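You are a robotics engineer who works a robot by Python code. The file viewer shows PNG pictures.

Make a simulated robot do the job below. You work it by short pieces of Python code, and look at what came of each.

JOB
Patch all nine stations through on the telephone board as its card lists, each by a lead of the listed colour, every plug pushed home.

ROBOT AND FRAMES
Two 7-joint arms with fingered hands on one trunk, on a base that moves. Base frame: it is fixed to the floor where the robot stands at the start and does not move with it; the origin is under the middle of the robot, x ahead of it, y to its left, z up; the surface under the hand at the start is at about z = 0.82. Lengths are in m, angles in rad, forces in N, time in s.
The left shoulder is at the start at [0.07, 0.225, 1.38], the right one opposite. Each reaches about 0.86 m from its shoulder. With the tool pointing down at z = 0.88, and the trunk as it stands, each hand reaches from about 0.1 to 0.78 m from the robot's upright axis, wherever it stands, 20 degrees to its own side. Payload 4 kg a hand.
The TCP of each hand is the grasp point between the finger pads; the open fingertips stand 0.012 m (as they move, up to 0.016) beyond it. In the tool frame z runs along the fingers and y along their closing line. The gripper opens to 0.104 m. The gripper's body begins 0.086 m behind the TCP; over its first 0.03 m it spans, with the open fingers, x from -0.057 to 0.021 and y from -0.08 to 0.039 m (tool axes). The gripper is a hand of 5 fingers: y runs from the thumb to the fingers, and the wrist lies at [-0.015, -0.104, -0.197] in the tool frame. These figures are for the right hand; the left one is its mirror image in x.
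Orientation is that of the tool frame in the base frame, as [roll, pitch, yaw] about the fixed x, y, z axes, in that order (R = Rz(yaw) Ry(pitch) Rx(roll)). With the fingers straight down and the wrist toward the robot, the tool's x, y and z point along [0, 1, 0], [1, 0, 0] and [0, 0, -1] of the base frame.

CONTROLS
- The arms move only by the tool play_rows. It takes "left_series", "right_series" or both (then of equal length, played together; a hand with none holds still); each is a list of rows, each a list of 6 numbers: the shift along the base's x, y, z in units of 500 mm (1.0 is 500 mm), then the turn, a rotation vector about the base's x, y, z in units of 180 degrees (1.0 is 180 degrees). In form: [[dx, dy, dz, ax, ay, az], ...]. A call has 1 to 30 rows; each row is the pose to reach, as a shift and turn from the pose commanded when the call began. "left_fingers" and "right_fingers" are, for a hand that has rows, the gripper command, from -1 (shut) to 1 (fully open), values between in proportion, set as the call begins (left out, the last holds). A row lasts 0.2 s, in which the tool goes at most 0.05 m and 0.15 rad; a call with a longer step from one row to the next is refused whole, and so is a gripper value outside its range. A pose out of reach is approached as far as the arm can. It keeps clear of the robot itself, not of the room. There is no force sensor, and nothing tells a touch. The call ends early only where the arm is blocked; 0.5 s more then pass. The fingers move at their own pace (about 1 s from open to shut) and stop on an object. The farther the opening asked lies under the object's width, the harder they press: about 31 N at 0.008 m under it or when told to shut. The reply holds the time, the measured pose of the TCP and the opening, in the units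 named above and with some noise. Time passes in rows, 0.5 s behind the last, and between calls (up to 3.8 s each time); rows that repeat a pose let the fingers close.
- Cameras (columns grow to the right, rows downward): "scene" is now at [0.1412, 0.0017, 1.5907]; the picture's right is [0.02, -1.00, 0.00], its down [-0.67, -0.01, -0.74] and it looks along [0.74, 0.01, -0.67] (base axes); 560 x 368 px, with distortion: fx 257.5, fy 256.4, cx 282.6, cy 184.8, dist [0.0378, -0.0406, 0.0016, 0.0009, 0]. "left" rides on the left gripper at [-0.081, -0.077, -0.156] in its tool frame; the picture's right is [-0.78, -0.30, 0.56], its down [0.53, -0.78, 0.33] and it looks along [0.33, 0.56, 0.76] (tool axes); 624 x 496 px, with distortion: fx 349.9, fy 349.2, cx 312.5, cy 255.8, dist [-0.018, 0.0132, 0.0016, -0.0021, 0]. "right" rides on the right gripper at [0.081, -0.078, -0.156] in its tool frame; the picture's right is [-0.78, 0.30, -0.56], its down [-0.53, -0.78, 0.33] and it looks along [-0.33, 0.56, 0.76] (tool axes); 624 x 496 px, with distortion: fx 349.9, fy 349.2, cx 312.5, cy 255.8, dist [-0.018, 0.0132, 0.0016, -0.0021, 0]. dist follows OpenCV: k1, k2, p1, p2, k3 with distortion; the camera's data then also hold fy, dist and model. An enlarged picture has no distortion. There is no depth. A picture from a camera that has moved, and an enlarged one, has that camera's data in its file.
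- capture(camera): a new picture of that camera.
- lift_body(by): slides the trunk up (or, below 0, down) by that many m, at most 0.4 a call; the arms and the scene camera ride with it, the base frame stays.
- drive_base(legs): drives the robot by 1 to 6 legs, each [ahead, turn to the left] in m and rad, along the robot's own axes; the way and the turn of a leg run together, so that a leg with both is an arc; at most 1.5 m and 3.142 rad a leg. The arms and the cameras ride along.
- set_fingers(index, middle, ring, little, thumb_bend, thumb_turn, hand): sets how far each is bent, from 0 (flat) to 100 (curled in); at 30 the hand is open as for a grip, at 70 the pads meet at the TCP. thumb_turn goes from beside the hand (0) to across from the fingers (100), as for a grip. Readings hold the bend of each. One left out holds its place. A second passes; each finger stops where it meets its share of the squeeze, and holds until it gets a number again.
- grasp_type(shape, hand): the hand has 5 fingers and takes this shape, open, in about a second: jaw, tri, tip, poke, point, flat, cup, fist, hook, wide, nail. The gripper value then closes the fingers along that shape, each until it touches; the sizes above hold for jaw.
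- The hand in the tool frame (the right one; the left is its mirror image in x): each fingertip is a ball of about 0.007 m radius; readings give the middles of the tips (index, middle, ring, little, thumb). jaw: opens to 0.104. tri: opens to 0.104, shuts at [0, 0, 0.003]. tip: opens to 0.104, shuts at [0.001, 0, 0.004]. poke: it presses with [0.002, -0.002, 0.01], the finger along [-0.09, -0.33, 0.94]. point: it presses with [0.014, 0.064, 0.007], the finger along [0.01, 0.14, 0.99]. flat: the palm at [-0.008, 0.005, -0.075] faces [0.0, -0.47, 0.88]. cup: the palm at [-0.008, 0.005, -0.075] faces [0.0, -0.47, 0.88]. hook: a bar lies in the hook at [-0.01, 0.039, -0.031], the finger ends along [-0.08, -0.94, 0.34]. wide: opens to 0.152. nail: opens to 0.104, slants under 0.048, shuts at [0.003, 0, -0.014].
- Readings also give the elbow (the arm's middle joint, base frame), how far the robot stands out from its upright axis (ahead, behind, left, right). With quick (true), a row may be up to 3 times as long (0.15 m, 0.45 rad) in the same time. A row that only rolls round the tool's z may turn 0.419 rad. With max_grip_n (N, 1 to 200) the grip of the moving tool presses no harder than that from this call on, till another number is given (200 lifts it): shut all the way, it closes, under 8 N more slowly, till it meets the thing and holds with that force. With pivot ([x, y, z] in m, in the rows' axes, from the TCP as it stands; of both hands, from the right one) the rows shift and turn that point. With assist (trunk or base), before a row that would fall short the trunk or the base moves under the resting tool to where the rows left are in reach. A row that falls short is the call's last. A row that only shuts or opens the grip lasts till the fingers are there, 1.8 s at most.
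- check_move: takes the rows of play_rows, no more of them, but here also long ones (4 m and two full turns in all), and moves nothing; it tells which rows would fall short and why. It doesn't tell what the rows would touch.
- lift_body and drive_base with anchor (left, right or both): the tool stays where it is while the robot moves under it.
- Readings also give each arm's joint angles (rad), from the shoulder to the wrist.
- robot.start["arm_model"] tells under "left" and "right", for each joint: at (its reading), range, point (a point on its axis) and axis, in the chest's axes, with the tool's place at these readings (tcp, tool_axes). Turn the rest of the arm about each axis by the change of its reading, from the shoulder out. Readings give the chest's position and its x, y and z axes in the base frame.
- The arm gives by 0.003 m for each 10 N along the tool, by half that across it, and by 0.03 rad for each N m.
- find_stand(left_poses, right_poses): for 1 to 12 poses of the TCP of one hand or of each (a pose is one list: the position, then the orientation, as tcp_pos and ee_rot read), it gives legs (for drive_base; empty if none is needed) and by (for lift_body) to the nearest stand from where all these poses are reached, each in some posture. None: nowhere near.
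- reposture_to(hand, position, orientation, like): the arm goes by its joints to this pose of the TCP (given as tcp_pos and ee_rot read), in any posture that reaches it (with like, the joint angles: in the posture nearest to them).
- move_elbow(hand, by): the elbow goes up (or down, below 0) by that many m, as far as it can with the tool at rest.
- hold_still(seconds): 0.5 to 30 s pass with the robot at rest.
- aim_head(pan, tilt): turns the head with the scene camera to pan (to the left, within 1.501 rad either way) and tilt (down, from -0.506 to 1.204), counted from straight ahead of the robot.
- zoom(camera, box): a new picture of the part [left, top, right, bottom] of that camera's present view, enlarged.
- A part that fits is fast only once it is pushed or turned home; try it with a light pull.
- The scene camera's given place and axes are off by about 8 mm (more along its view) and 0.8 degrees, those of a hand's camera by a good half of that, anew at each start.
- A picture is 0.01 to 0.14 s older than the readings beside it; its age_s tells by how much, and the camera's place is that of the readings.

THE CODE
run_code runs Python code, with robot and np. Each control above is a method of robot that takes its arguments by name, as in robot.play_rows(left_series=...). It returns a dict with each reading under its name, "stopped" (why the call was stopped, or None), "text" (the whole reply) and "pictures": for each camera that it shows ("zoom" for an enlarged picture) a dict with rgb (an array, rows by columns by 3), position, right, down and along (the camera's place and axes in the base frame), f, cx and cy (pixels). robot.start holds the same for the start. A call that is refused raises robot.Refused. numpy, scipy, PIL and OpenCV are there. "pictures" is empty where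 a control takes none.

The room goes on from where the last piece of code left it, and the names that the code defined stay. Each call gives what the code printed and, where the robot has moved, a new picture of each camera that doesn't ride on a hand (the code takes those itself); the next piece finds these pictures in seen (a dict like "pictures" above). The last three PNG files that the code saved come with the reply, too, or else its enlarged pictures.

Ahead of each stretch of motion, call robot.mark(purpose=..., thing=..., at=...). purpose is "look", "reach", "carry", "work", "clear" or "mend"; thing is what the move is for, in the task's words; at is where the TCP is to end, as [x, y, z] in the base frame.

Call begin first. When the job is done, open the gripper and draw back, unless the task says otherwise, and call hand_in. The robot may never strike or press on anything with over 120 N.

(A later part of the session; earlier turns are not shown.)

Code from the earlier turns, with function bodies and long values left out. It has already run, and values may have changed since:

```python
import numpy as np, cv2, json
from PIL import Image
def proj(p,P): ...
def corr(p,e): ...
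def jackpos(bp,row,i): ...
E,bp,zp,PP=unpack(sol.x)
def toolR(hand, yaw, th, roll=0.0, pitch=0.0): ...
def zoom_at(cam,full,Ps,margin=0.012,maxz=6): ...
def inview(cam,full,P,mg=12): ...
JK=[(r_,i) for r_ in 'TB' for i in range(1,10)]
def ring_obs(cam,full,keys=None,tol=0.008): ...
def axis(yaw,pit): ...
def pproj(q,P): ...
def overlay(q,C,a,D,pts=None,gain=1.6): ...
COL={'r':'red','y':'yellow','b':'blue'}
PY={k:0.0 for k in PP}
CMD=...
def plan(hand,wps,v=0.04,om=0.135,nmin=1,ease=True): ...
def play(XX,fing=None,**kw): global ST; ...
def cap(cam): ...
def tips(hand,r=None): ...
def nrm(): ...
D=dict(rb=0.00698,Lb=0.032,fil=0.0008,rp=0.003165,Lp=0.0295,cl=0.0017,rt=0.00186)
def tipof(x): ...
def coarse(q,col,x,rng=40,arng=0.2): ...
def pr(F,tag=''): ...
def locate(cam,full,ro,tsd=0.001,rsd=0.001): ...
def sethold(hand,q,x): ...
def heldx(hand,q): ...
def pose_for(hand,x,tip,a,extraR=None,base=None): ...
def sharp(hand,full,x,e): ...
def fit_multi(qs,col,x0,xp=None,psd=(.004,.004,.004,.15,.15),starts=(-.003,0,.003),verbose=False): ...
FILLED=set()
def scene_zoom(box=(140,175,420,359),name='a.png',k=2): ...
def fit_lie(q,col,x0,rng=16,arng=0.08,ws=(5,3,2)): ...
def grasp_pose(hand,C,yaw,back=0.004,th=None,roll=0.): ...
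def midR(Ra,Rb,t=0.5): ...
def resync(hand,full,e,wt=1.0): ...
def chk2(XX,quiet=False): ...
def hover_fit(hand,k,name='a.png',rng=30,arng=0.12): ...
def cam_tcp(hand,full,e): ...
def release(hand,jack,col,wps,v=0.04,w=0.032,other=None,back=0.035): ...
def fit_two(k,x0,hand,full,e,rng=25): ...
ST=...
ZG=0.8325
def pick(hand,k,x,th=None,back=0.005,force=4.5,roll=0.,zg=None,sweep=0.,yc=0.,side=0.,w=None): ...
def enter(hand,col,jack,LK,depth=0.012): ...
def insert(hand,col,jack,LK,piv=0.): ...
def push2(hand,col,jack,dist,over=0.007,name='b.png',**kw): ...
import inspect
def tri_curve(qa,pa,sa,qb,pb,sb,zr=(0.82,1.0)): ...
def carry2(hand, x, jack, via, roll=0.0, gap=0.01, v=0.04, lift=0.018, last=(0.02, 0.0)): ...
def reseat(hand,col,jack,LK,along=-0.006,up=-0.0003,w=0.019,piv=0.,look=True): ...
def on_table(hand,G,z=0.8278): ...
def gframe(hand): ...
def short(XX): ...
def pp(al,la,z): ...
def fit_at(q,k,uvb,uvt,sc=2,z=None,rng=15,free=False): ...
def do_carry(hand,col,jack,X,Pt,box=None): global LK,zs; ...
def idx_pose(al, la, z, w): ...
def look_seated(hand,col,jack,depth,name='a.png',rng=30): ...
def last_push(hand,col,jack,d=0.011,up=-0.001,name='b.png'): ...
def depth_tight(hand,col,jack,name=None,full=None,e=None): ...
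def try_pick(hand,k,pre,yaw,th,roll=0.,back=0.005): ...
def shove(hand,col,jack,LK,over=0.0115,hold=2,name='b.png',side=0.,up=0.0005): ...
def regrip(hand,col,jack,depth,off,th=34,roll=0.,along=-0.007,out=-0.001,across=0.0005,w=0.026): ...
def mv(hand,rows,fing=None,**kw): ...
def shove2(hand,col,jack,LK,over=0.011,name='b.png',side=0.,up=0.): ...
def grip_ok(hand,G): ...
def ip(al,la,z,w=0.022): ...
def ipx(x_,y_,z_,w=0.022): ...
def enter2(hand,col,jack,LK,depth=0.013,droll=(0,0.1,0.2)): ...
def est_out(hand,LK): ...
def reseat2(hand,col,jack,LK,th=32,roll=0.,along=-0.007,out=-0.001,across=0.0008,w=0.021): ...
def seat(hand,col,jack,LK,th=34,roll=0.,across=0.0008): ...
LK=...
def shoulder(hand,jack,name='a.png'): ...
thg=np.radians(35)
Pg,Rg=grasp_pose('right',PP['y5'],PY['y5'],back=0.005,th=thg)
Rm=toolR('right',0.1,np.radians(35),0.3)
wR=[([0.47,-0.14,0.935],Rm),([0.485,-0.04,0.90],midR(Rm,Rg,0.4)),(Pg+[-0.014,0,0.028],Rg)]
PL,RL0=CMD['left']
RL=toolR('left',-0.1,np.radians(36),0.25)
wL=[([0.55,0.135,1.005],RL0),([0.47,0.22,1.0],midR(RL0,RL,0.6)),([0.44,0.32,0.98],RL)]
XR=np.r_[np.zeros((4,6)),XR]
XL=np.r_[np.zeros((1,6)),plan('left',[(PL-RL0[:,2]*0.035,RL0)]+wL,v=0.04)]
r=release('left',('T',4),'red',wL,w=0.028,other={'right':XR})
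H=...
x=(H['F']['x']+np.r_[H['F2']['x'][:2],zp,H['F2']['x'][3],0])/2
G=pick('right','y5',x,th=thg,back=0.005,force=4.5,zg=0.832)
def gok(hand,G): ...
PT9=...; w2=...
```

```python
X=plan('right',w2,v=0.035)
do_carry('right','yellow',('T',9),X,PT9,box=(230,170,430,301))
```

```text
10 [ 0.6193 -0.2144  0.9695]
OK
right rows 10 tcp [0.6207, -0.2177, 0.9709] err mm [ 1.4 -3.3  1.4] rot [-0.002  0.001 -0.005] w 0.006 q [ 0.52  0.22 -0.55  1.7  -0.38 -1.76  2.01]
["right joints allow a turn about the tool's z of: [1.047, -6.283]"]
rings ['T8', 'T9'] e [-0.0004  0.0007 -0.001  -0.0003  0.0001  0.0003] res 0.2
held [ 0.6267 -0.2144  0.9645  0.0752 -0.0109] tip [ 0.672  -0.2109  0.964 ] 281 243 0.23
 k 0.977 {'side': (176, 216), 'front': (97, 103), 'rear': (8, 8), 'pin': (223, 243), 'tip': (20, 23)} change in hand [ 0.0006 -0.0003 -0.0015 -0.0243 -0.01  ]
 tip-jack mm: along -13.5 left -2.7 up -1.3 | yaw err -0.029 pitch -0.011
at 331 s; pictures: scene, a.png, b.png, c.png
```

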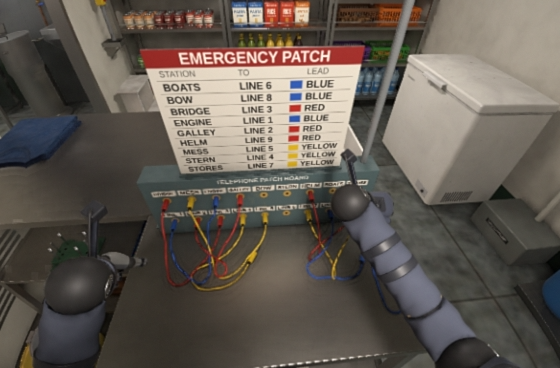

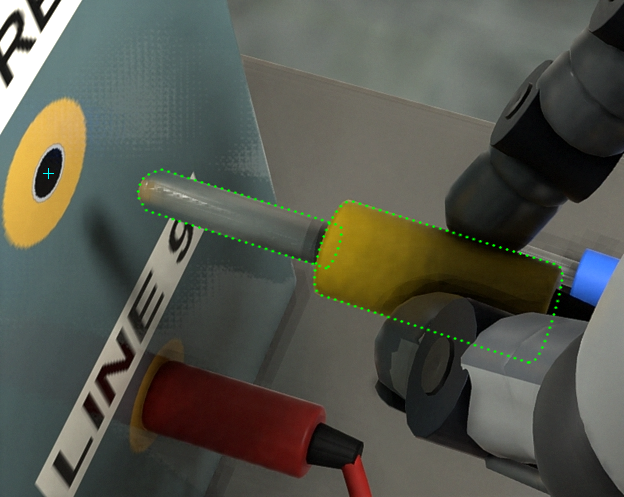

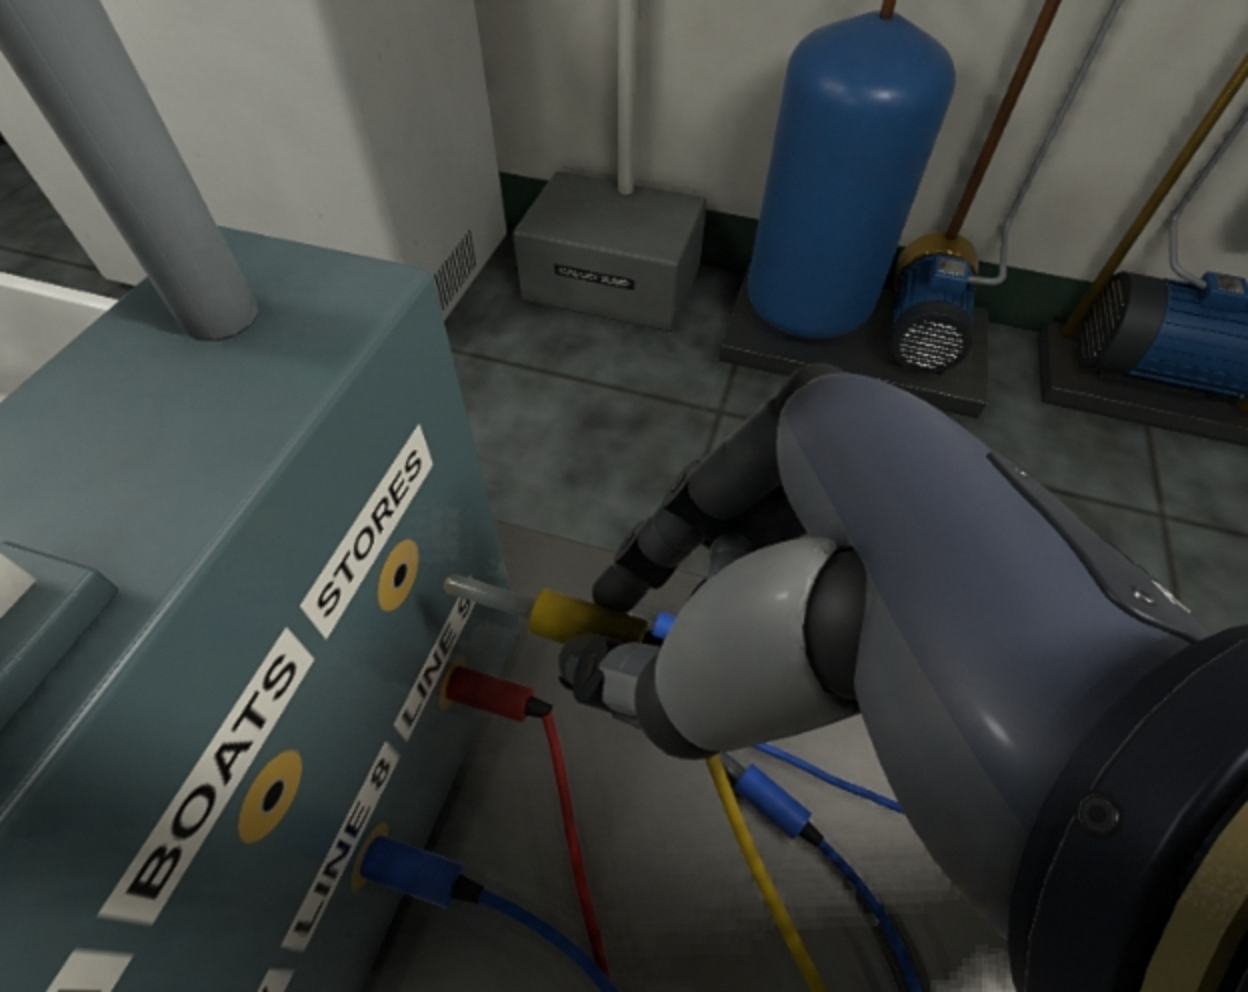

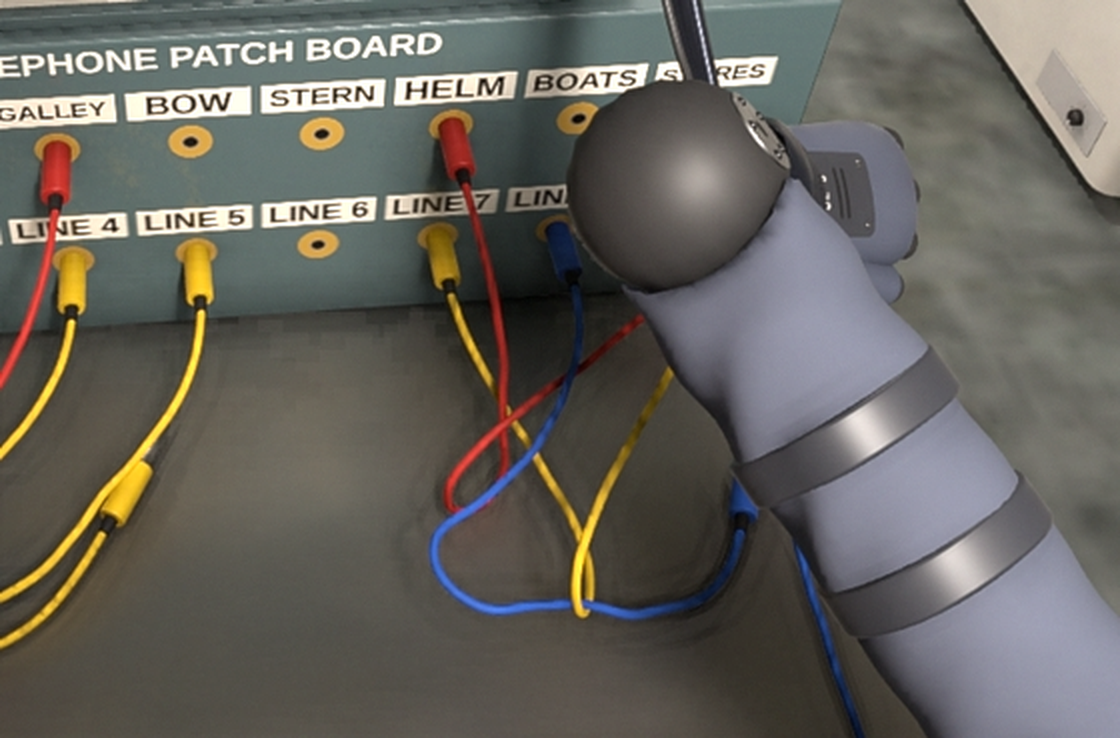

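```python
LK=seat('right','yellow',('T',9),LK,th=34,roll=0.0)
shoulder('right',('T',9),'c.png')
```

```text
OK
extra roll 0
right rows 5 tcp [0.6452, -0.2118, 0.9706] err mm [-0.3 -1.3  0.4] rot [-0.004 -0.002 -0.002] w 0.0071 q [ 0.56  0.2  -0.55  1.61 -0.37 -1.69  2.  ]
["right joints allow a turn about the tool's z of: [1.92, -6.283]"]
seen tcp [ 0.6448 -0.2122  0.969 ] -CMD mm [-0.7 -1.7 -1.3] 1
in jack [ 0.6517 -0.2105  0.9625  0.1159  0.0681] tip [ 0.6968 -0.2053  0.9656] 265 147 0.3
{'side': (168, 224), 'front': (92, 105), 'rear': (5, 7), 'pin': (147, 156), 'tip': (0, 0)}
 depth 11.7; pads mid: along -4.0 left 0.3 up 4.5 | nominal vs jack axis: across 1.0 out 1.0
OK
right rows 2 tcp [0.644, -0.2112, 0.9657] err mm [ 0.9 -0.7 -1.4] rot [-0.001  0.001  0.004] w 0.0184 q [ 0.58  0.18 -0.54  1.58 -0.38 -1.72  2.  ]
["right joints allow a turn about the tool's z of: [1.92, -6.283]"]
seen tcp [ 0.6439 -0.2109  0.9661] -CMD mm [ 0.8 -0.4 -1. ] 1
in jack [ 0.651  -0.2101  0.9641  0.1087  0.0642] tip [ 0.6962 -0.2052  0.9671] 453 162 0.32
{'side': (321, 363), 'front': (97, 106), 'rear': (35, 51), 'pin': (162, 169), 'tip': (0, 0)}
 depth 11.1; pads mid: along -5.1 left 1.3 up -0.9 | nominal vs jack axis: across -0.3 out -1.9
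[[-0.0005  0.0165  0.0038]
 [ 0.0007 -0.0191  0.0033]]
OK
right rows 11 tcp [0.6645, -0.2086, 0.9677] err mm [ 0.4 -1.4  0.6] rot [0.001 0.004 0.   ] w 0.0053 q [ 0.63  0.16 -0.55  1.48 -0.37 -1.69  2.02]
["right joints allow a turn about the tool's z of: [1.92, -6.283]"]
[[ 0.0015  0.0113  0.0039]
 [-0.0004 -0.0096  0.0024]]
seen tcp [ 0.6631 -0.2098  0.9678] -CMD mm [-1.1 -2.6  0.7] 0
in jack [ 0.6695 -0.2102  0.9654  0.1291  0.0391] tip [ 0.7146 -0.2043  0.9672] 322 0 0.29
{'side': (204, 252), 'front': (94, 102), 'rear': (24, 32), 'pin': (0, 0), 'tip': (0, 0)}
 depth 29.5; pads mid: along -4.2 left 0.2 up 0.1 | nominal vs jack axis: across 0.6 out -0.2
('T', 9) depth 29.47 [ 0.6694 -0.2099  0.9654  0.1065  0.0026] {'side': (106, 109), 'front': (76, 91), 'rear': (2, 5), 'pin': (0, 0), 'tip': (0, 0)}
at 338 s; pictures: scene, a.png, b.png, c.png
```

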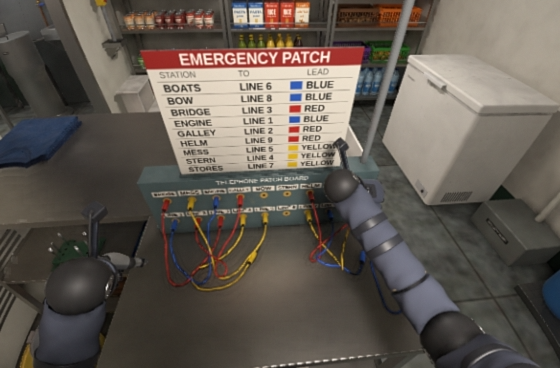

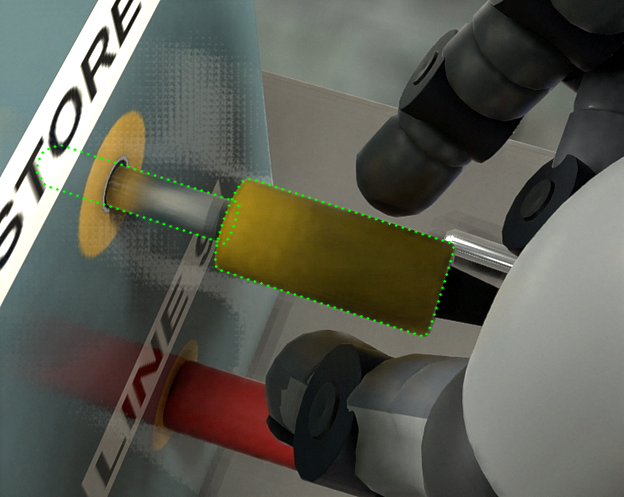

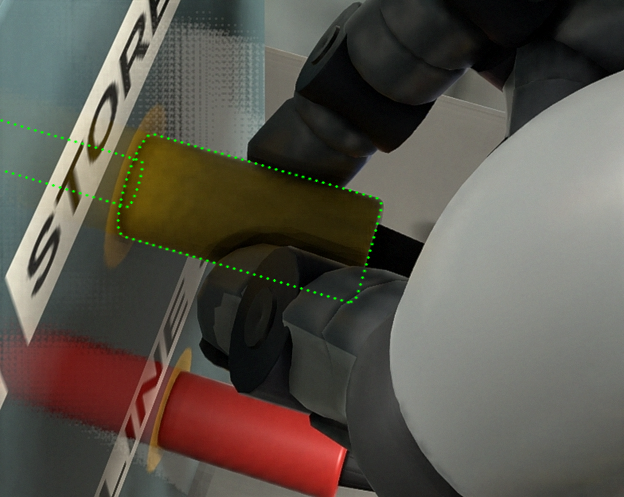

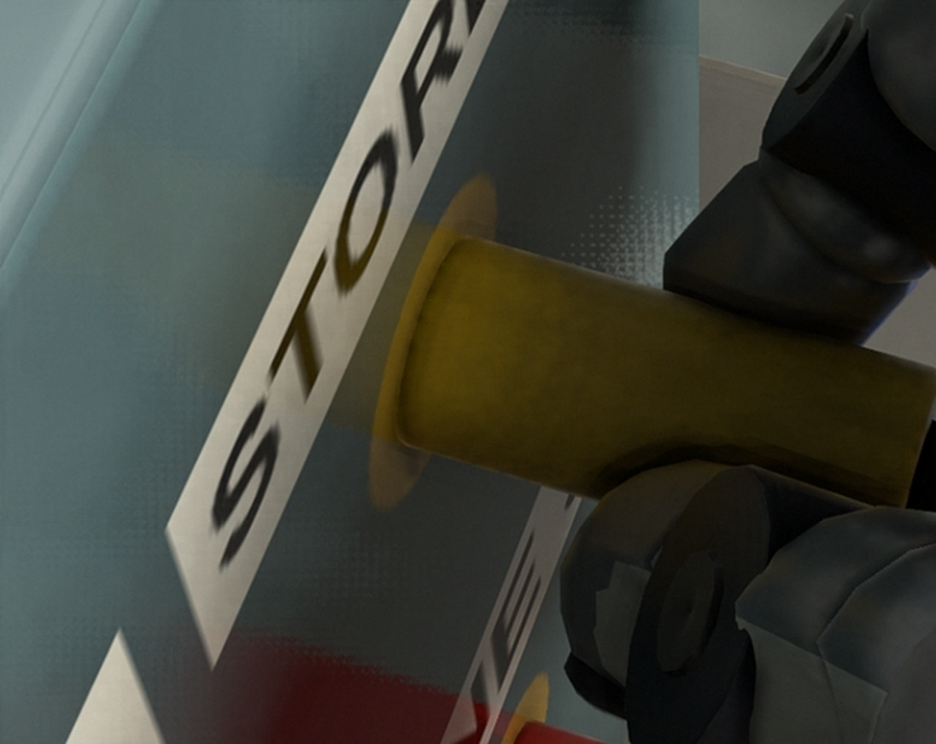

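```python
thg=np.radians(34)
Pg,Rg=grasp_pose('right',PP['b5'],PY['b5'],back=0.004,th=thg); R0=CMD['right'][1]
wps=[([0.605,-0.255,0.985],midR(R0,Rg,0.3)),([0.585,-0.275,0.92],Rg),(Pg+[-0.012,-0.004,0.028],Rg)]
r=release('right',('T',9),'yellow',wps,w=0.024)
if r:
    H=hover_fit('right','b5',name='a.png',rng=50,arng=0.2); Image.fromarray(H['full']['rgb']).resize((1248,992)).save('b.png')
    zs=scene_zoom((270,180,410,272),'c.png',2)
```

```text
OK
right rows 8 tcp [0.594, -0.2551, 0.8612] err mm [ 1.9 -1.9  0.7] rot [ 0.001 -0.002  0.005] w 0.0262 q [ 0.34  0.27 -0.52  1.57 -0.43 -1.55  2.17]
["right joints allow a turn about the tool's z of: [1.92, -6.283]"]
rings [] e [0. 0. 0. 0. 0. 0.] res 0.0
lying [ 0.6107 -0.2499  0.8274  0.0587 -0.    ] {'side': (93, 93), 'front': (21, 32), 'rear': (5, 5), 'pin': (97, 97), 'tip': (16, 16)} moved [ 0.0005 -0.002  -0.      0.0093 -0.    ]
free [ 0.6106 -0.2497  0.8279  0.0543 -0.0121] tip [ 0.6561 -0.2472  0.8273] 130 111 0.12
true-CMD mm [ 0.8 -2.8 -0.6]
at 341 s; pictures: scene, a.png, b.png, c.png
```

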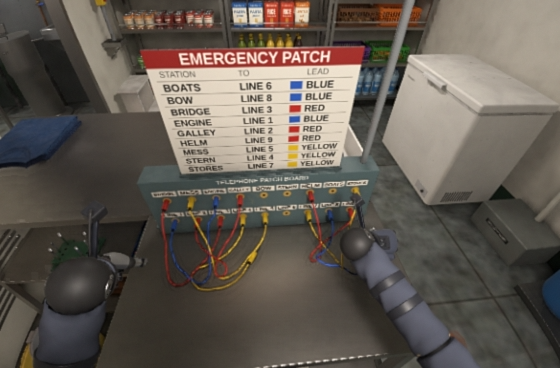

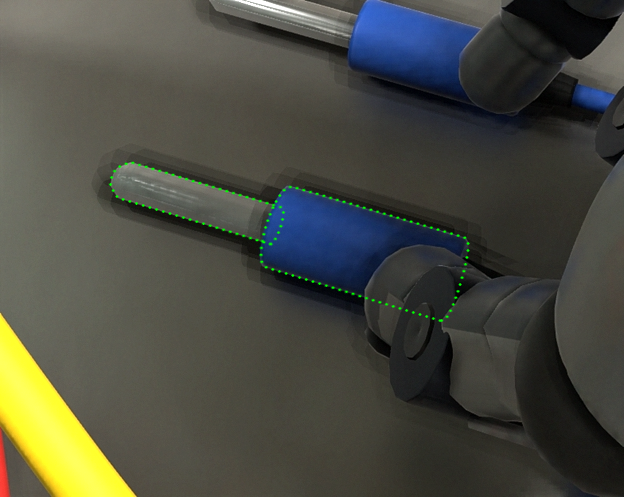

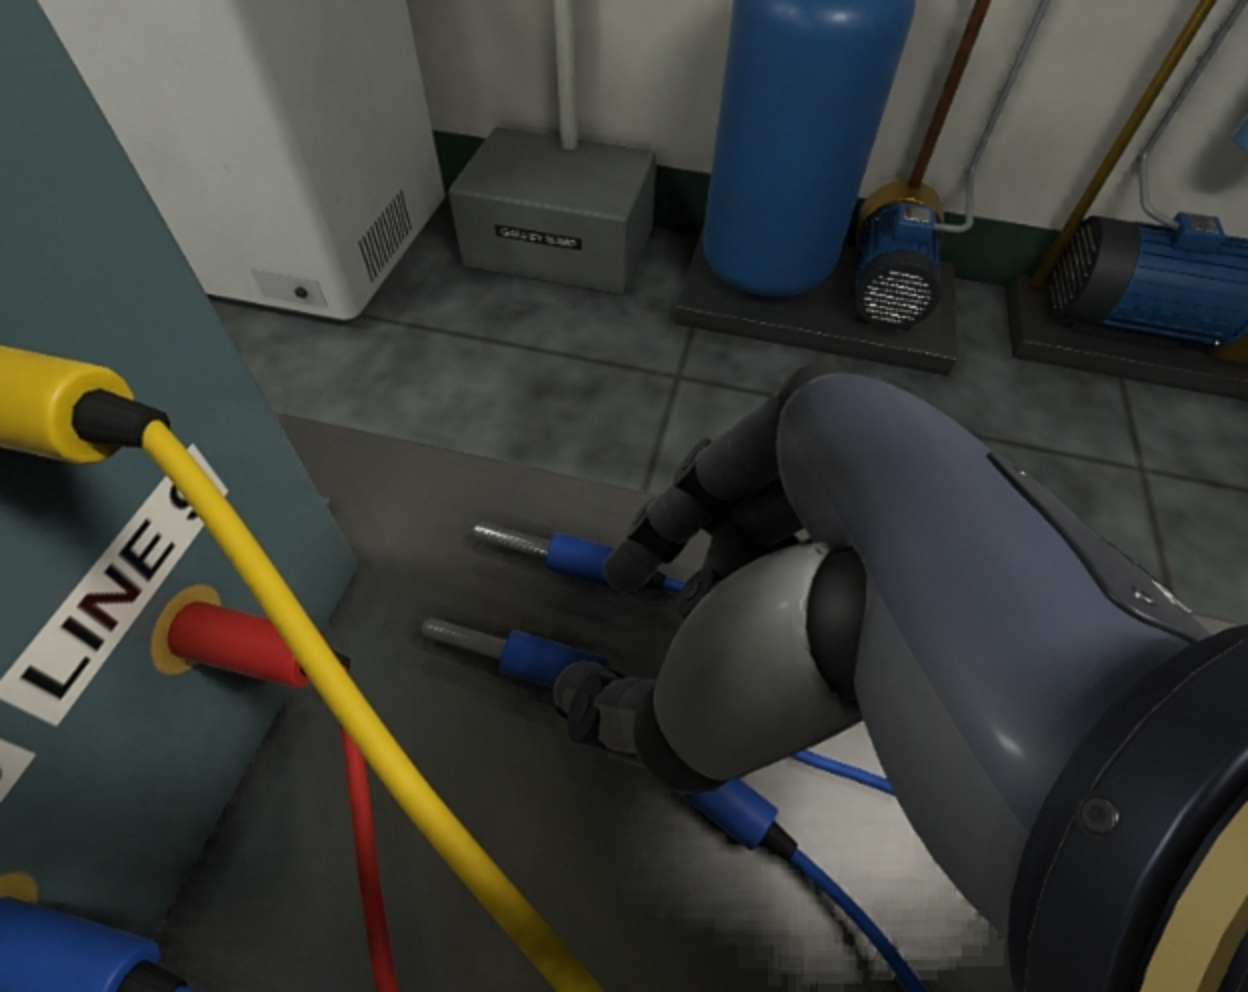

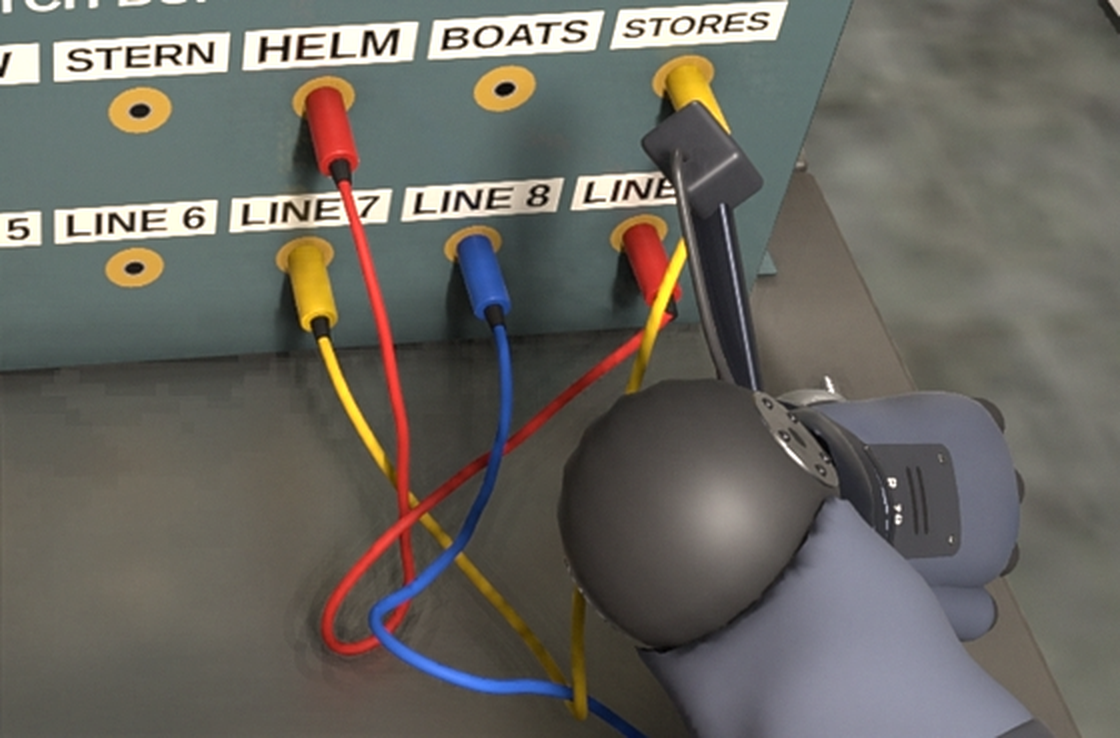

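```python
x=(H['F']['x']+np.r_[H['F2']['x'][:2],zp,H['F2']['x'][3],0])/2
robot.mark(purpose='reach',thing='blue plug for BOATS',at=[x[0],x[1],ZG])
G=pick('right','b5',x,th=thg,back=0.004,force=4.5,zg=0.8322,side=0.001,w=0.021)
if gok('right',G):
    xg=on_table('right',G)
    X,Pt=carry2('right',xg,('T',8),[([0.585,-0.262,0.91],0.06,34,0.05),([0.57,-0.25,0.975],0.08,35,0.1),([0.568,-0.20,0.995],0.1,35,0.1),([0.578,-0.158,0.982],0.1,34,0.1)],roll=0.1,v=0.038,gap=0.012,last=(0.012,0.001))
    do_carry('right','blue',('T',8),X,Pt,box=(250,170,430,288))
```

```text
right rows 4 tcp [0.6051, -0.2484, 0.8326] err mm [0.5 1.7 0.4] rot [ 0.003 -0.001 -0.002] w 0.0219 q [ 0.36  0.24 -0.55  1.45 -0.44 -1.47  2.23]
["right joints allow a turn about the tool's z of: [1.92, -6.283]"]
right rows 3 tcp [0.6051, -0.2487, 0.8326] err mm [0.5 1.4 0.4] rot [ 0.001 -0.002 -0.003] w 0.0106 q [ 0.36  0.24 -0.55  1.45 -0.44 -1.48  2.23]
["right joints allow a turn about the tool's z of: [1.92, -6.283]"]
[[ 0.0013  0.0096  0.0039]
 [-0.0001 -0.0141  0.0021]] 343.4
seen tcp [ 0.606  -0.2493  0.8332] -CMD mm [1.4 0.8 1. ] 0
grasp [ 0.6128 -0.2476  0.8261  0.0869  0.0089] tip [ 0.6581 -0.2436  0.8265] 318 319 0.15
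 k 1.011 {'side': (217, 232), 'front': (98, 108), 'rear': (3, 8), 'pin': (291, 291), 'tip': (28, 28)} moved [ 0.0021  0.0022 -0.0013  0.0304  0.0089]
 pads mid: along -4.6 above axis 5.0 mm
sep 0.0237
9 [ 0.6134 -0.1511  0.9694]
OK
right rows 9 tcp [0.6143, -0.1487, 0.9698] err mm [0.9 2.4 0.4] rot [-0.     0.004  0.002] w 0.011 q [ 0.56  0.08 -0.58  1.64 -0.4  -1.84  2.08]
["right joints allow a turn about the tool's z of: [0.698, -6.283]"]
rings ['T8'] e [-0.0003  0.0027 -0.0002 -0.0002 -0.0001 -0.0001] res 0.0
held [ 0.6203 -0.1465  0.9643  0.1114  0.0473] tip [ 0.6654 -0.1414  0.9664] 346 286 0.35
 k 0.984 {'side': (221, 228), 'front': (89, 104), 'rear': (36, 37), 'pin': (259, 294), 'tip': (27, 27)} change in hand [-0.0001 -0.      0.0005  0.0022  0.0502]
 tip-jack mm: along -12.8 left 1.1 up 1.1 | yaw err 0.007 pitch 0.047
at 346 s; pictures: scene, a.png, b.png, c.png
```

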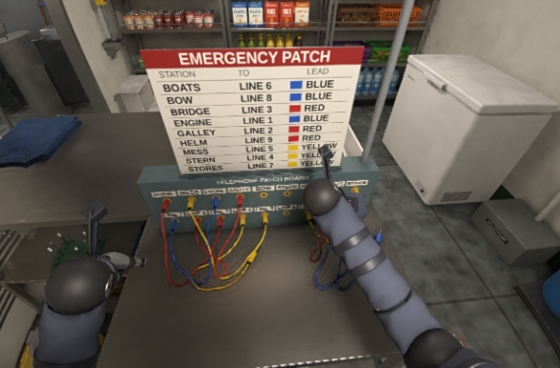

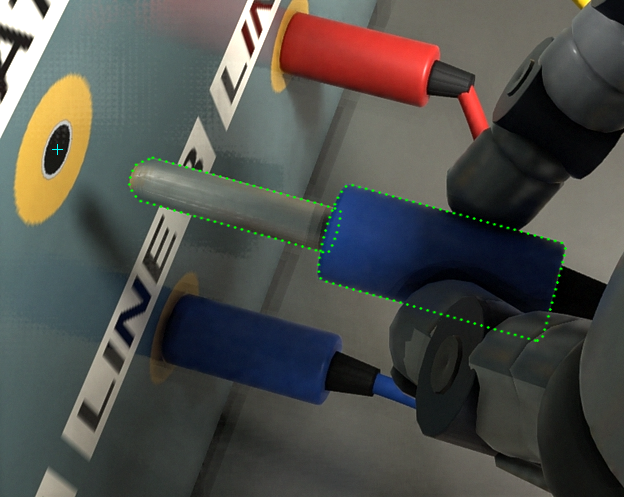

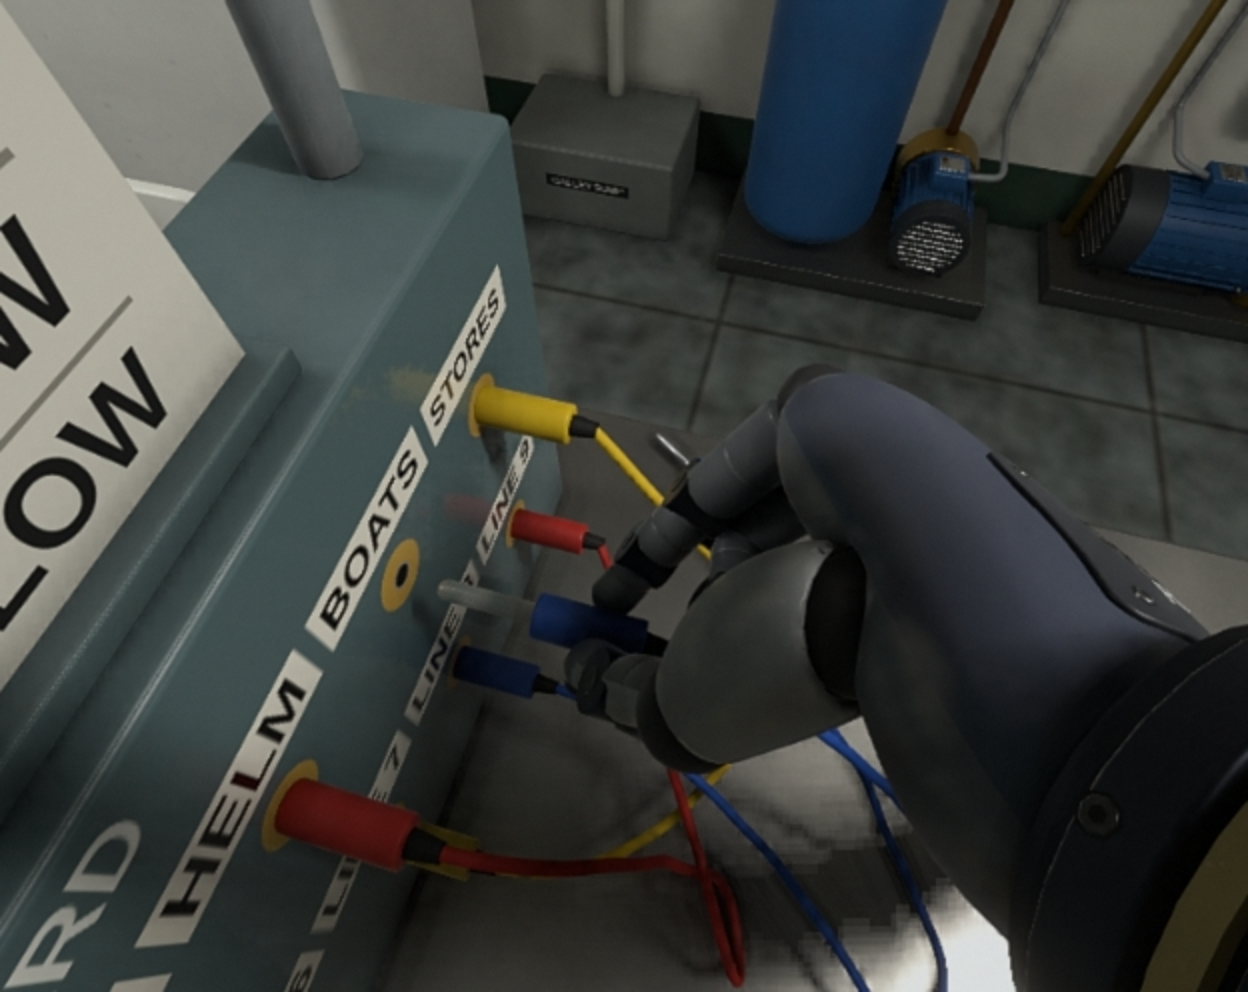

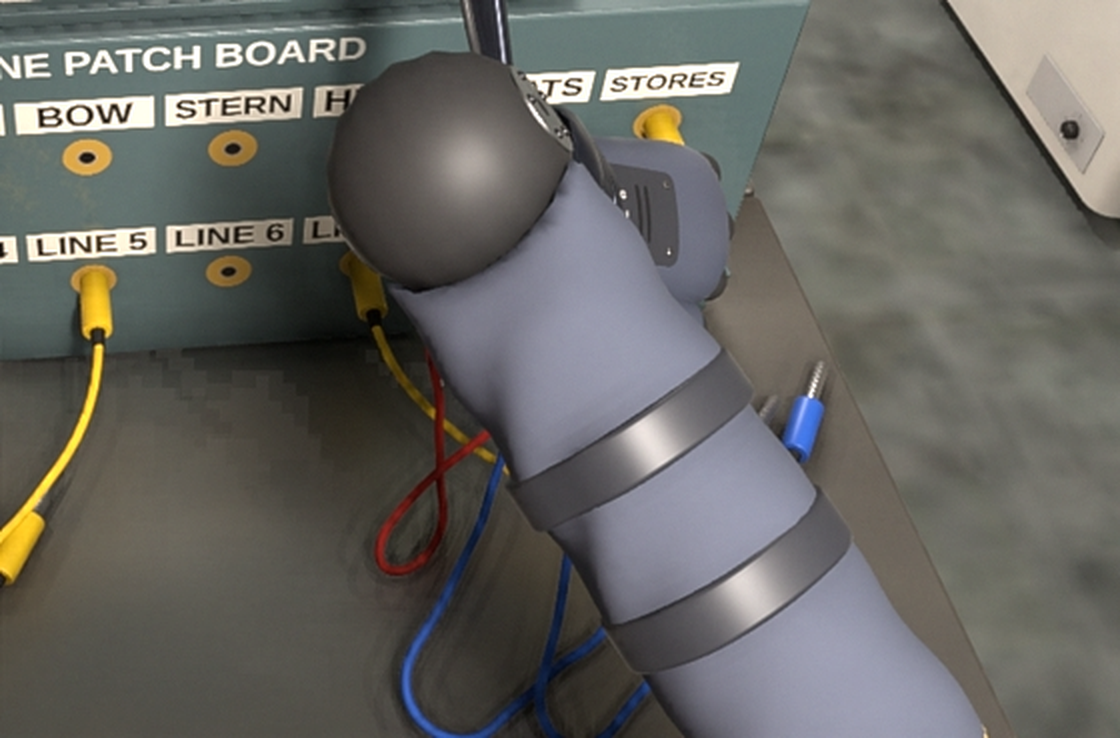

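```python
from scipy import ndimage as ndi
RR=0.0115
def ring_outer(hand,full,jack,R=None,rng=0.005,ret=False):
    R=R or RR; J=jackpos(bp,*jack); n=nrm(); t=np.array([-n[1],n[0],0]); up=np.array([0,0,1.])
    z=zoom_at(hand,full,J,0.02); q=corr(z,E[hand]); im=np.log(z['rgb'].astype(float)+8)
    f=ndi.gaussian_filter((im[...,0]*0.6+im[...,1]*0.4)-im[...,2],1.0); g=ndi.gaussian_filter(im[...,0],1.0)
    an=np.linspace(0,2*np.pi,160,endpoint=False); P=J+R*(np.outer(np.cos(an),t)+np.outer(np.sin(an),up)); uv=proj(q,P); c0=proj(q,J)[0]
    tg=np.roll(uv,-1,0)-np.roll(uv,1,0); w=np.linalg.norm(tg,axis=1); nr=np.c_[tg[:,1],-tg[:,0]]/w[:,None]; nr*=np.sign(((uv-c0)*nr).sum(1))[:,None]; w=np.sqrt(w/w.mean())
    d=(J-q['position'])@q['along']; m=rng*q['f']/d
    def sc(S,h):
        out=0
        for im_,cl in ((f,0.25),(g,0.25)):
            A=uv[None]+S[:,None]-nr*h; B=uv[None]+S[:,None]+nr*h
            df=ndi.map_coordinates(im_,[A[...,1],A[...,0]],order=1,mode='nearest')-ndi.map_coordinates(im_,[B[...,1],B[...,0]],order=1,mode='nearest')
            out=out+(np.clip(df,-0.1,cl)*w).mean(1)
        return out
    gx=np.arange(-m,m+1,2.); S=np.array(np.meshgrid(gx,gx)).reshape(2,-1).T; s=sc(S,3.0); b=S[s.argmax()]
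    gx=np.arange(-3,3.01,0.25); S=b+np.array(np.meshgrid(gx,gx)).reshape(2,-1).T; s=sc(S,1.2); b=S[s.argmax()]
    if ret: return z,c0+b,s.max(),uv+b
    return z,c0+b,s.max()
full=cap('right')
ro=ring_obs('right',full,[('T',8)]); print(ro[0][2])
for R in (0.0105,0.011,0.0115,0.012,0.0125): print(R,ring_outer('right',full,('T',8),R)[1:])
```

```text
[316.189  220.6191]
0.0105 (array([313.9131, 222.7743]), np.float64(0.2666522982246935))
0.011 (array([313.4131, 219.5243]), np.float64(0.48577442043562113))
0.0115 (array([313.6631, 219.2743]), np.float64(0.4043240745934883))
0.012 (array([310.6631, 226.7743]), np.float64(0.2363734872731612))
0.0125 (array([306.1631, 234.7743]), np.float64(0.1785818933169075))
at 346 s; pictures: 1617_zoom.png, 1618_zoom.png, 1619_zoom.png
```

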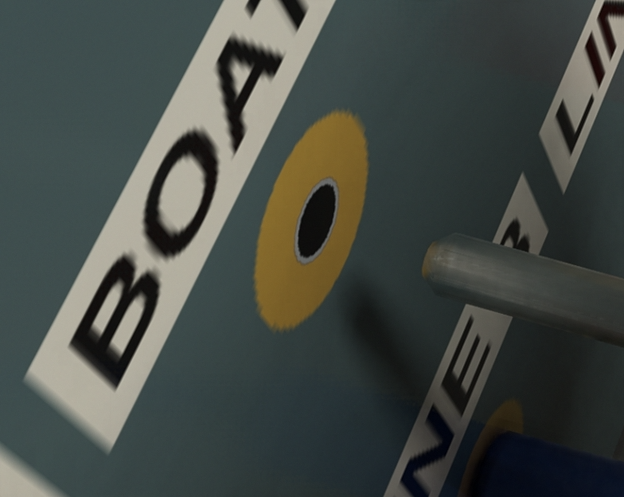

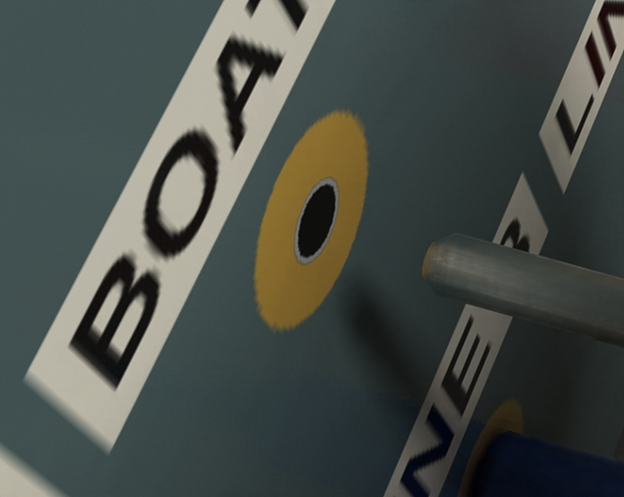

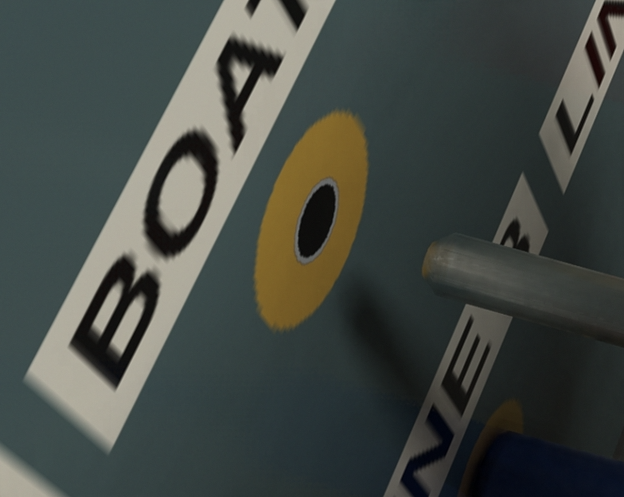

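```python
src=inspect.getsource(ring_outer).replace("P=J+R*(","P=J+n*0.00029+R*("); RR=0.01112
exec(src)
def all_rings(hand,full,verbose=False,thr=0.17):
    ro=ring_obs(hand,full,[kk for kk in JK if kk not in FILLED],tol=0.005); have=[k for _,k,_ in ro]
    for k in JK:
        if k in have or not inview(hand,full,jackpos(bp,*k)): continue
        if np.linalg.norm(jackpos(bp,*k)-full['position'])>0.33: continue
        z,uv,s=ring_outer(hand,full,k)
        if verbose: print(k,uv,round(s,2))
        if s>thr: ro.append((z,k,uv))
    return ro
def loc_all(hand,full,verbose=False):
    ro=all_rings(hand,full,verbose)
    if not ro: return np.zeros(6),ro
    e,rs=locate(hand,full,ro); rr=np.linalg.norm(rs.reshape(-1,2),axis=1)
    if verbose: print([k for _,k,_ in ro],rr.round(1),e)
    while len(ro)>2 and rr.max()>3.0:
        ro.pop(int(rr.argmax())); e,rs=locate(hand,full,ro); rr=np.linalg.norm(rs.reshape(-1,2),axis=1)
    print('rings',[k[0]+str(k[1]) for _,k,_ in ro],rr.round(1)); return e,ro
for i in range(2):
    full=cap('right'); e,ro=loc_all('right',full,True); print(cam_tcp('right',full,e))
Image.fromarray(np.zeros((8,8,3),np.uint8)).save('a.png')
```

```text
('T', 7) [319.3975 210.3715] 0.34
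('T', 9) [312.7724 227.3854] 0.37
('B', 7) [335.8786 243.225 ] 0.11
('B', 8) [313.9231 225.9193] 0.27
('B', 9) [311.8591 229.8039] 0.36
[('T', 8), ('T', 7), ('T', 9), ('B', 8), ('B', 9)] [0.2 0.1 0.1 0.1 0.3] [-0.      0.0025 -0.0015 -0.0008  0.0007  0.0007]
rings ['T8', 'T7', 'T9', 'B8', 'B9'] [0.2 0.1 0.1 0.1 0.3]
[ 0.6133 -0.1492  0.9701]
('T', 7) [319.3975 210.3715] 0.34
('T', 9) [312.7724 227.3854] 0.37
('B', 7) [336.1286 242.975 ] 0.11
('B', 8) [313.9231 225.9193] 0.27
('B', 9) [311.6091 229.5539] 0.36
[('T', 8), ('T', 7), ('T', 9), ('B', 8), ('B', 9)] [0.2 0.1 0.1 0.2 0.5] [-0.      0.0025 -0.0015 -0.0009  0.0008  0.0007]
rings ['T8', 'T7', 'T9', 'B8', 'B9'] [0.2 0.1 0.1 0.2 0.5]
[ 0.6133 -0.1492  0.9702]
at 346 s; pictures: a.png
```

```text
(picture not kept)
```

```python
def loc_now(hand):
    full=cap(hand); e,ro=loc_all(hand,full)
    P=cam_tcp(hand,full,e); print('seen tcp',P,'-CMD mm',((P-CMD[hand][0])*1e3).round(1),len(ro)); return full,e
def look_held(hand,col,jack,name='a.png',rng=30,arng=0.2,psd=(.004,.004,.004,.15,.15),inserted=False):
    full=cap(hand); e,ro=loc_all(hand,full)
    qf=corr(full,E[hand]+e); x0=heldx(hand,qf); a=axis(x0[3],x0[4])
    z=zoom_at(hand,full,[x0[:3]-a*0.018,tipof(x0)+a*0.012],0.008); q=corr(z,E[hand]+e)
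    x1=coarse(q,col,x0,rng,arng); F=fit_multi(sharp(hand,full,x1,e),col,x1,xp=x0,psd=psd)
    pr(F,'held'); print(' k %.3f'%F['k'],F['parts'],'change in hand',(F['x']-x0))
    J=jackpos(bp,*jack); n=nrm(); t=np.array([-n[1],n[0],0]); d=tipof(F['x'])-J
    print(' tip-jack mm: along %.1f left %.1f up %.1f | yaw err %.3f pitch %.3f'%(d@n*1e3,d@t*1e3,d[2]*1e3,F['x'][3]-bp[3],F['x'][4]))
    im=overlay(q,F['x'][:3],axis(*F['x'][3:5]),F['D'],None,1.8); u=pproj(q,J); cv2.drawMarker(im,(int(round(u[0])),int(round(u[1]))),(0,255,255),cv2.MARKER_CROSS,10,1)
    Image.fromarray(im).save(name); sethold(hand,q,F['x'])
    return dict(F=F,q=q,full=full,ro=ro,e=e)
def hover_fit(hand,k,name='a.png',rng=30,arng=0.12):
    full=cap(hand); e,ro=loc_all(hand,full)
    x0=np.r_[PP[k],zp,PY[k],0]; a=axis(PY[k],0)
    z=zoom_at(hand,full,[x0[:3]-a*0.03,tipof(x0)+a*0.005],0.014); q=corr(z,E[hand]+e)
    F=fit_lie(q,COL[k[0]],x0,rng=rng,arng=arng); print('lying',F['x'],F['parts'],'moved',F['x']-x0)
    F2=fit_multi([q],COL[k[0]],F['x'],starts=(0,),psd=(.003,.003,.002,.1,.08)); pr(F2,'free')
    Image.fromarray(overlay(q,F['x'][:3],axis(*F['x'][3:5]),D,None,1.8)).save(name)
    resync(hand,full,e); return dict(F=F,F2=F2,full=full,e=e,ro=ro,q=q)
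LK=look_held('right','blue',('T',8),rng=40)
LK=seat('right','blue',('T',8),LK,th=34,roll=0.1)
shoulder('right',('T',8),'c.png')
```

```text
rings ['T8', 'T7', 'T9', 'B8', 'B9'] [0.1 0.  0.  0.2 0.6]
held [ 0.6197 -0.1461  0.9654  0.1104  0.0468] tip [ 0.6649 -0.1411  0.9675] 345 293 0.35
 k 0.985 {'side': (220, 226), 'front': (89, 103), 'rear': (36, 37), 'pin': (266, 293), 'tip': (27, 27)} change in hand [-0.     -0.     -0.      0.0001  0.0001]
 tip-jack mm: along -13.3 left 1.5 up 2.2 | yaw err 0.006 pitch 0.047
OK
extra roll 0
right rows 5 tcp [0.6394, -0.1483, 0.9712] err mm [-0.4  1.3  1.5] rot [ 0.002 -0.001  0.001] w 0.0111 q [ 0.64  0.04 -0.55  1.5  -0.38 -1.82  2.06]
["right joints allow a turn about the tool's z of: [0.873, -6.283]"]
rings ['T7', 'T8', 'T9', 'B8', 'B9'] [0.3 0.5 0.1 0.1 0.4]
seen tcp [ 0.6382 -0.1475  0.9712] -CMD mm [-1.6  2.1  1.6] 5
in jack [ 0.6436 -0.1448  0.9661  0.1194  0.0367] tip [ 0.6887 -0.1394  0.9677] 350 164 0.25
{'side': (209, 224), 'front': (104, 106), 'rear': (37, 37), 'pin': (164, 194), 'tip': (0, 0)}
 depth 10.5; pads mid: along -3.3 left -0.7 up 2.8 | nominal vs jack axis: across 1.5 out 3.3
OK
right rows 2 tcp [0.6368, -0.1473, 0.9663] err mm [1.  1.7 0.3] rot [-0.     0.006 -0.001] w 0.0204 q [ 0.59  0.06 -0.56  1.55 -0.38 -1.78  2.06]
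["right joints allow a turn about the tool's z of: [1.047, -6.283]"]
rings ['T7', 'T8', 'T9', 'B8', 'B9'] [0.  0.1 0.3 0.4 0.1]
seen tcp [ 0.6353 -0.147   0.9671] -CMD mm [-0.5  2.   1. ] 5
in jack [ 0.6436 -0.1443  0.9654  0.1159  0.073 ] tip [ 0.6886 -0.139   0.9687] 482 145 0.23
{'side': (361, 363), 'front': (96, 103), 'rear': (25, 50), 'pin': (145, 183), 'tip': (0, 0)}
 depth 10.5; pads mid: along -6.8 left -1.7 up -1.2 | nominal vs jack axis: across 1.1 out -0.9
[[-0.0003  0.018   0.0033]
 [ 0.     -0.0177  0.0033]]
OK
right rows 12 tcp [0.6567, -0.1432, 0.9662] err mm [-0.6  1.7 -0. ] rot [-0.003 -0.001 -0.009] w 0.0087 q [ 0.64  0.04 -0.56  1.46 -0.38 -1.74  2.09]
["right joints allow a turn about the tool's z of: [1.571, -6.283]"]
[[ 0.0008  0.0114  0.0042]
 [-0.0006 -0.0095  0.0012]]
rings ['T7', 'T8', 'T9', 'B8', 'B9'] [0.1 0.2 0.2 0.3 0.3]
seen tcp [ 0.6555 -0.1432  0.9671] -CMD mm [-1.8  1.7  0.9] 5
in jack [ 0.663  -0.1434  0.9646  0.1327  0.046 ] tip [ 0.7081 -0.1374  0.9667] 374 0 0.2
{'side': (254, 259), 'front': (94, 104), 'rear': (26, 33), 'pin': (0, 0), 'tip': (0, 0)}
 depth 30.0; pads mid: along -5.9 left 0.2 up 0.3 | nominal vs jack axis: across -0.6 out -1.0
('T', 8) depth 29.73 [ 0.6627 -0.1431  0.9654  0.1125 -0.0001] {'side': (254, 264), 'front': (91, 105), 'rear': (6, 6), 'pin': (0, 0), 'tip': (0, 0)}
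at 352 s; pictures: scene, a.png, b.png, c.png
```

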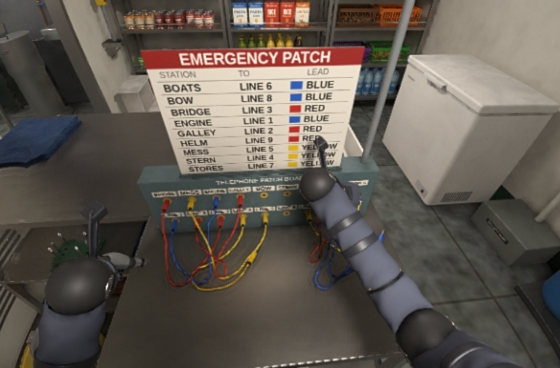

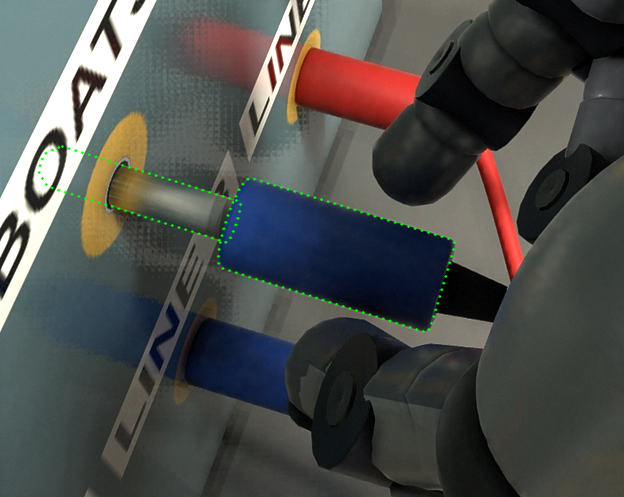

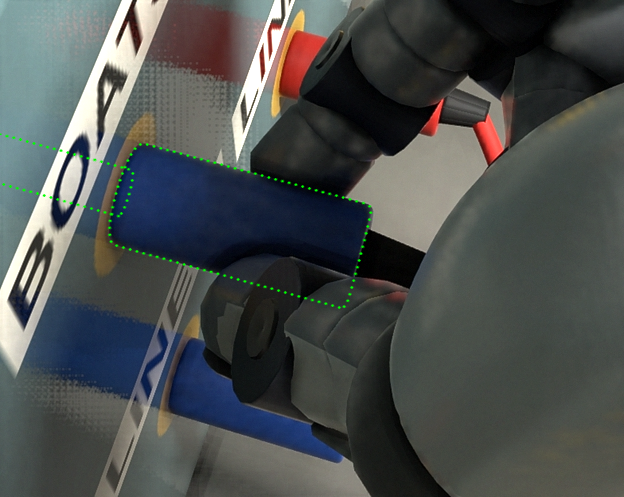

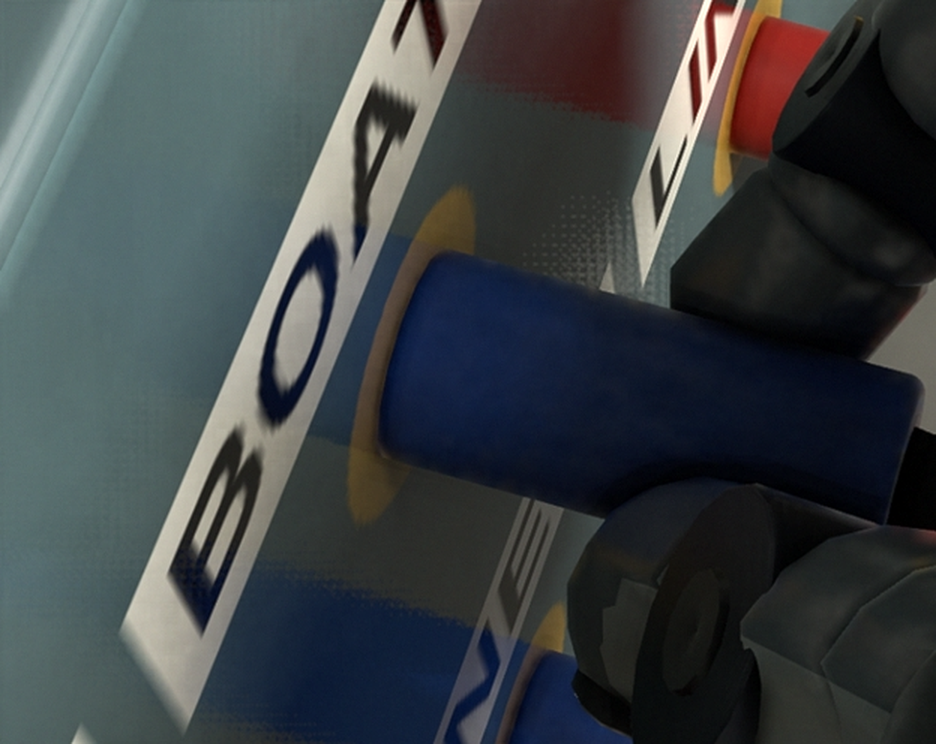

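```python
zs=scene_zoom((330,210,410,263),'a.png',2)
Image.fromarray(cap('right')['rgb']).resize((1248,992)).save('b.png')
Image.fromarray(cap('left')['rgb']).resize((1248,992)).save('c.png')
```

```text
at 352 s; pictures: a.png, b.png, c.png
```

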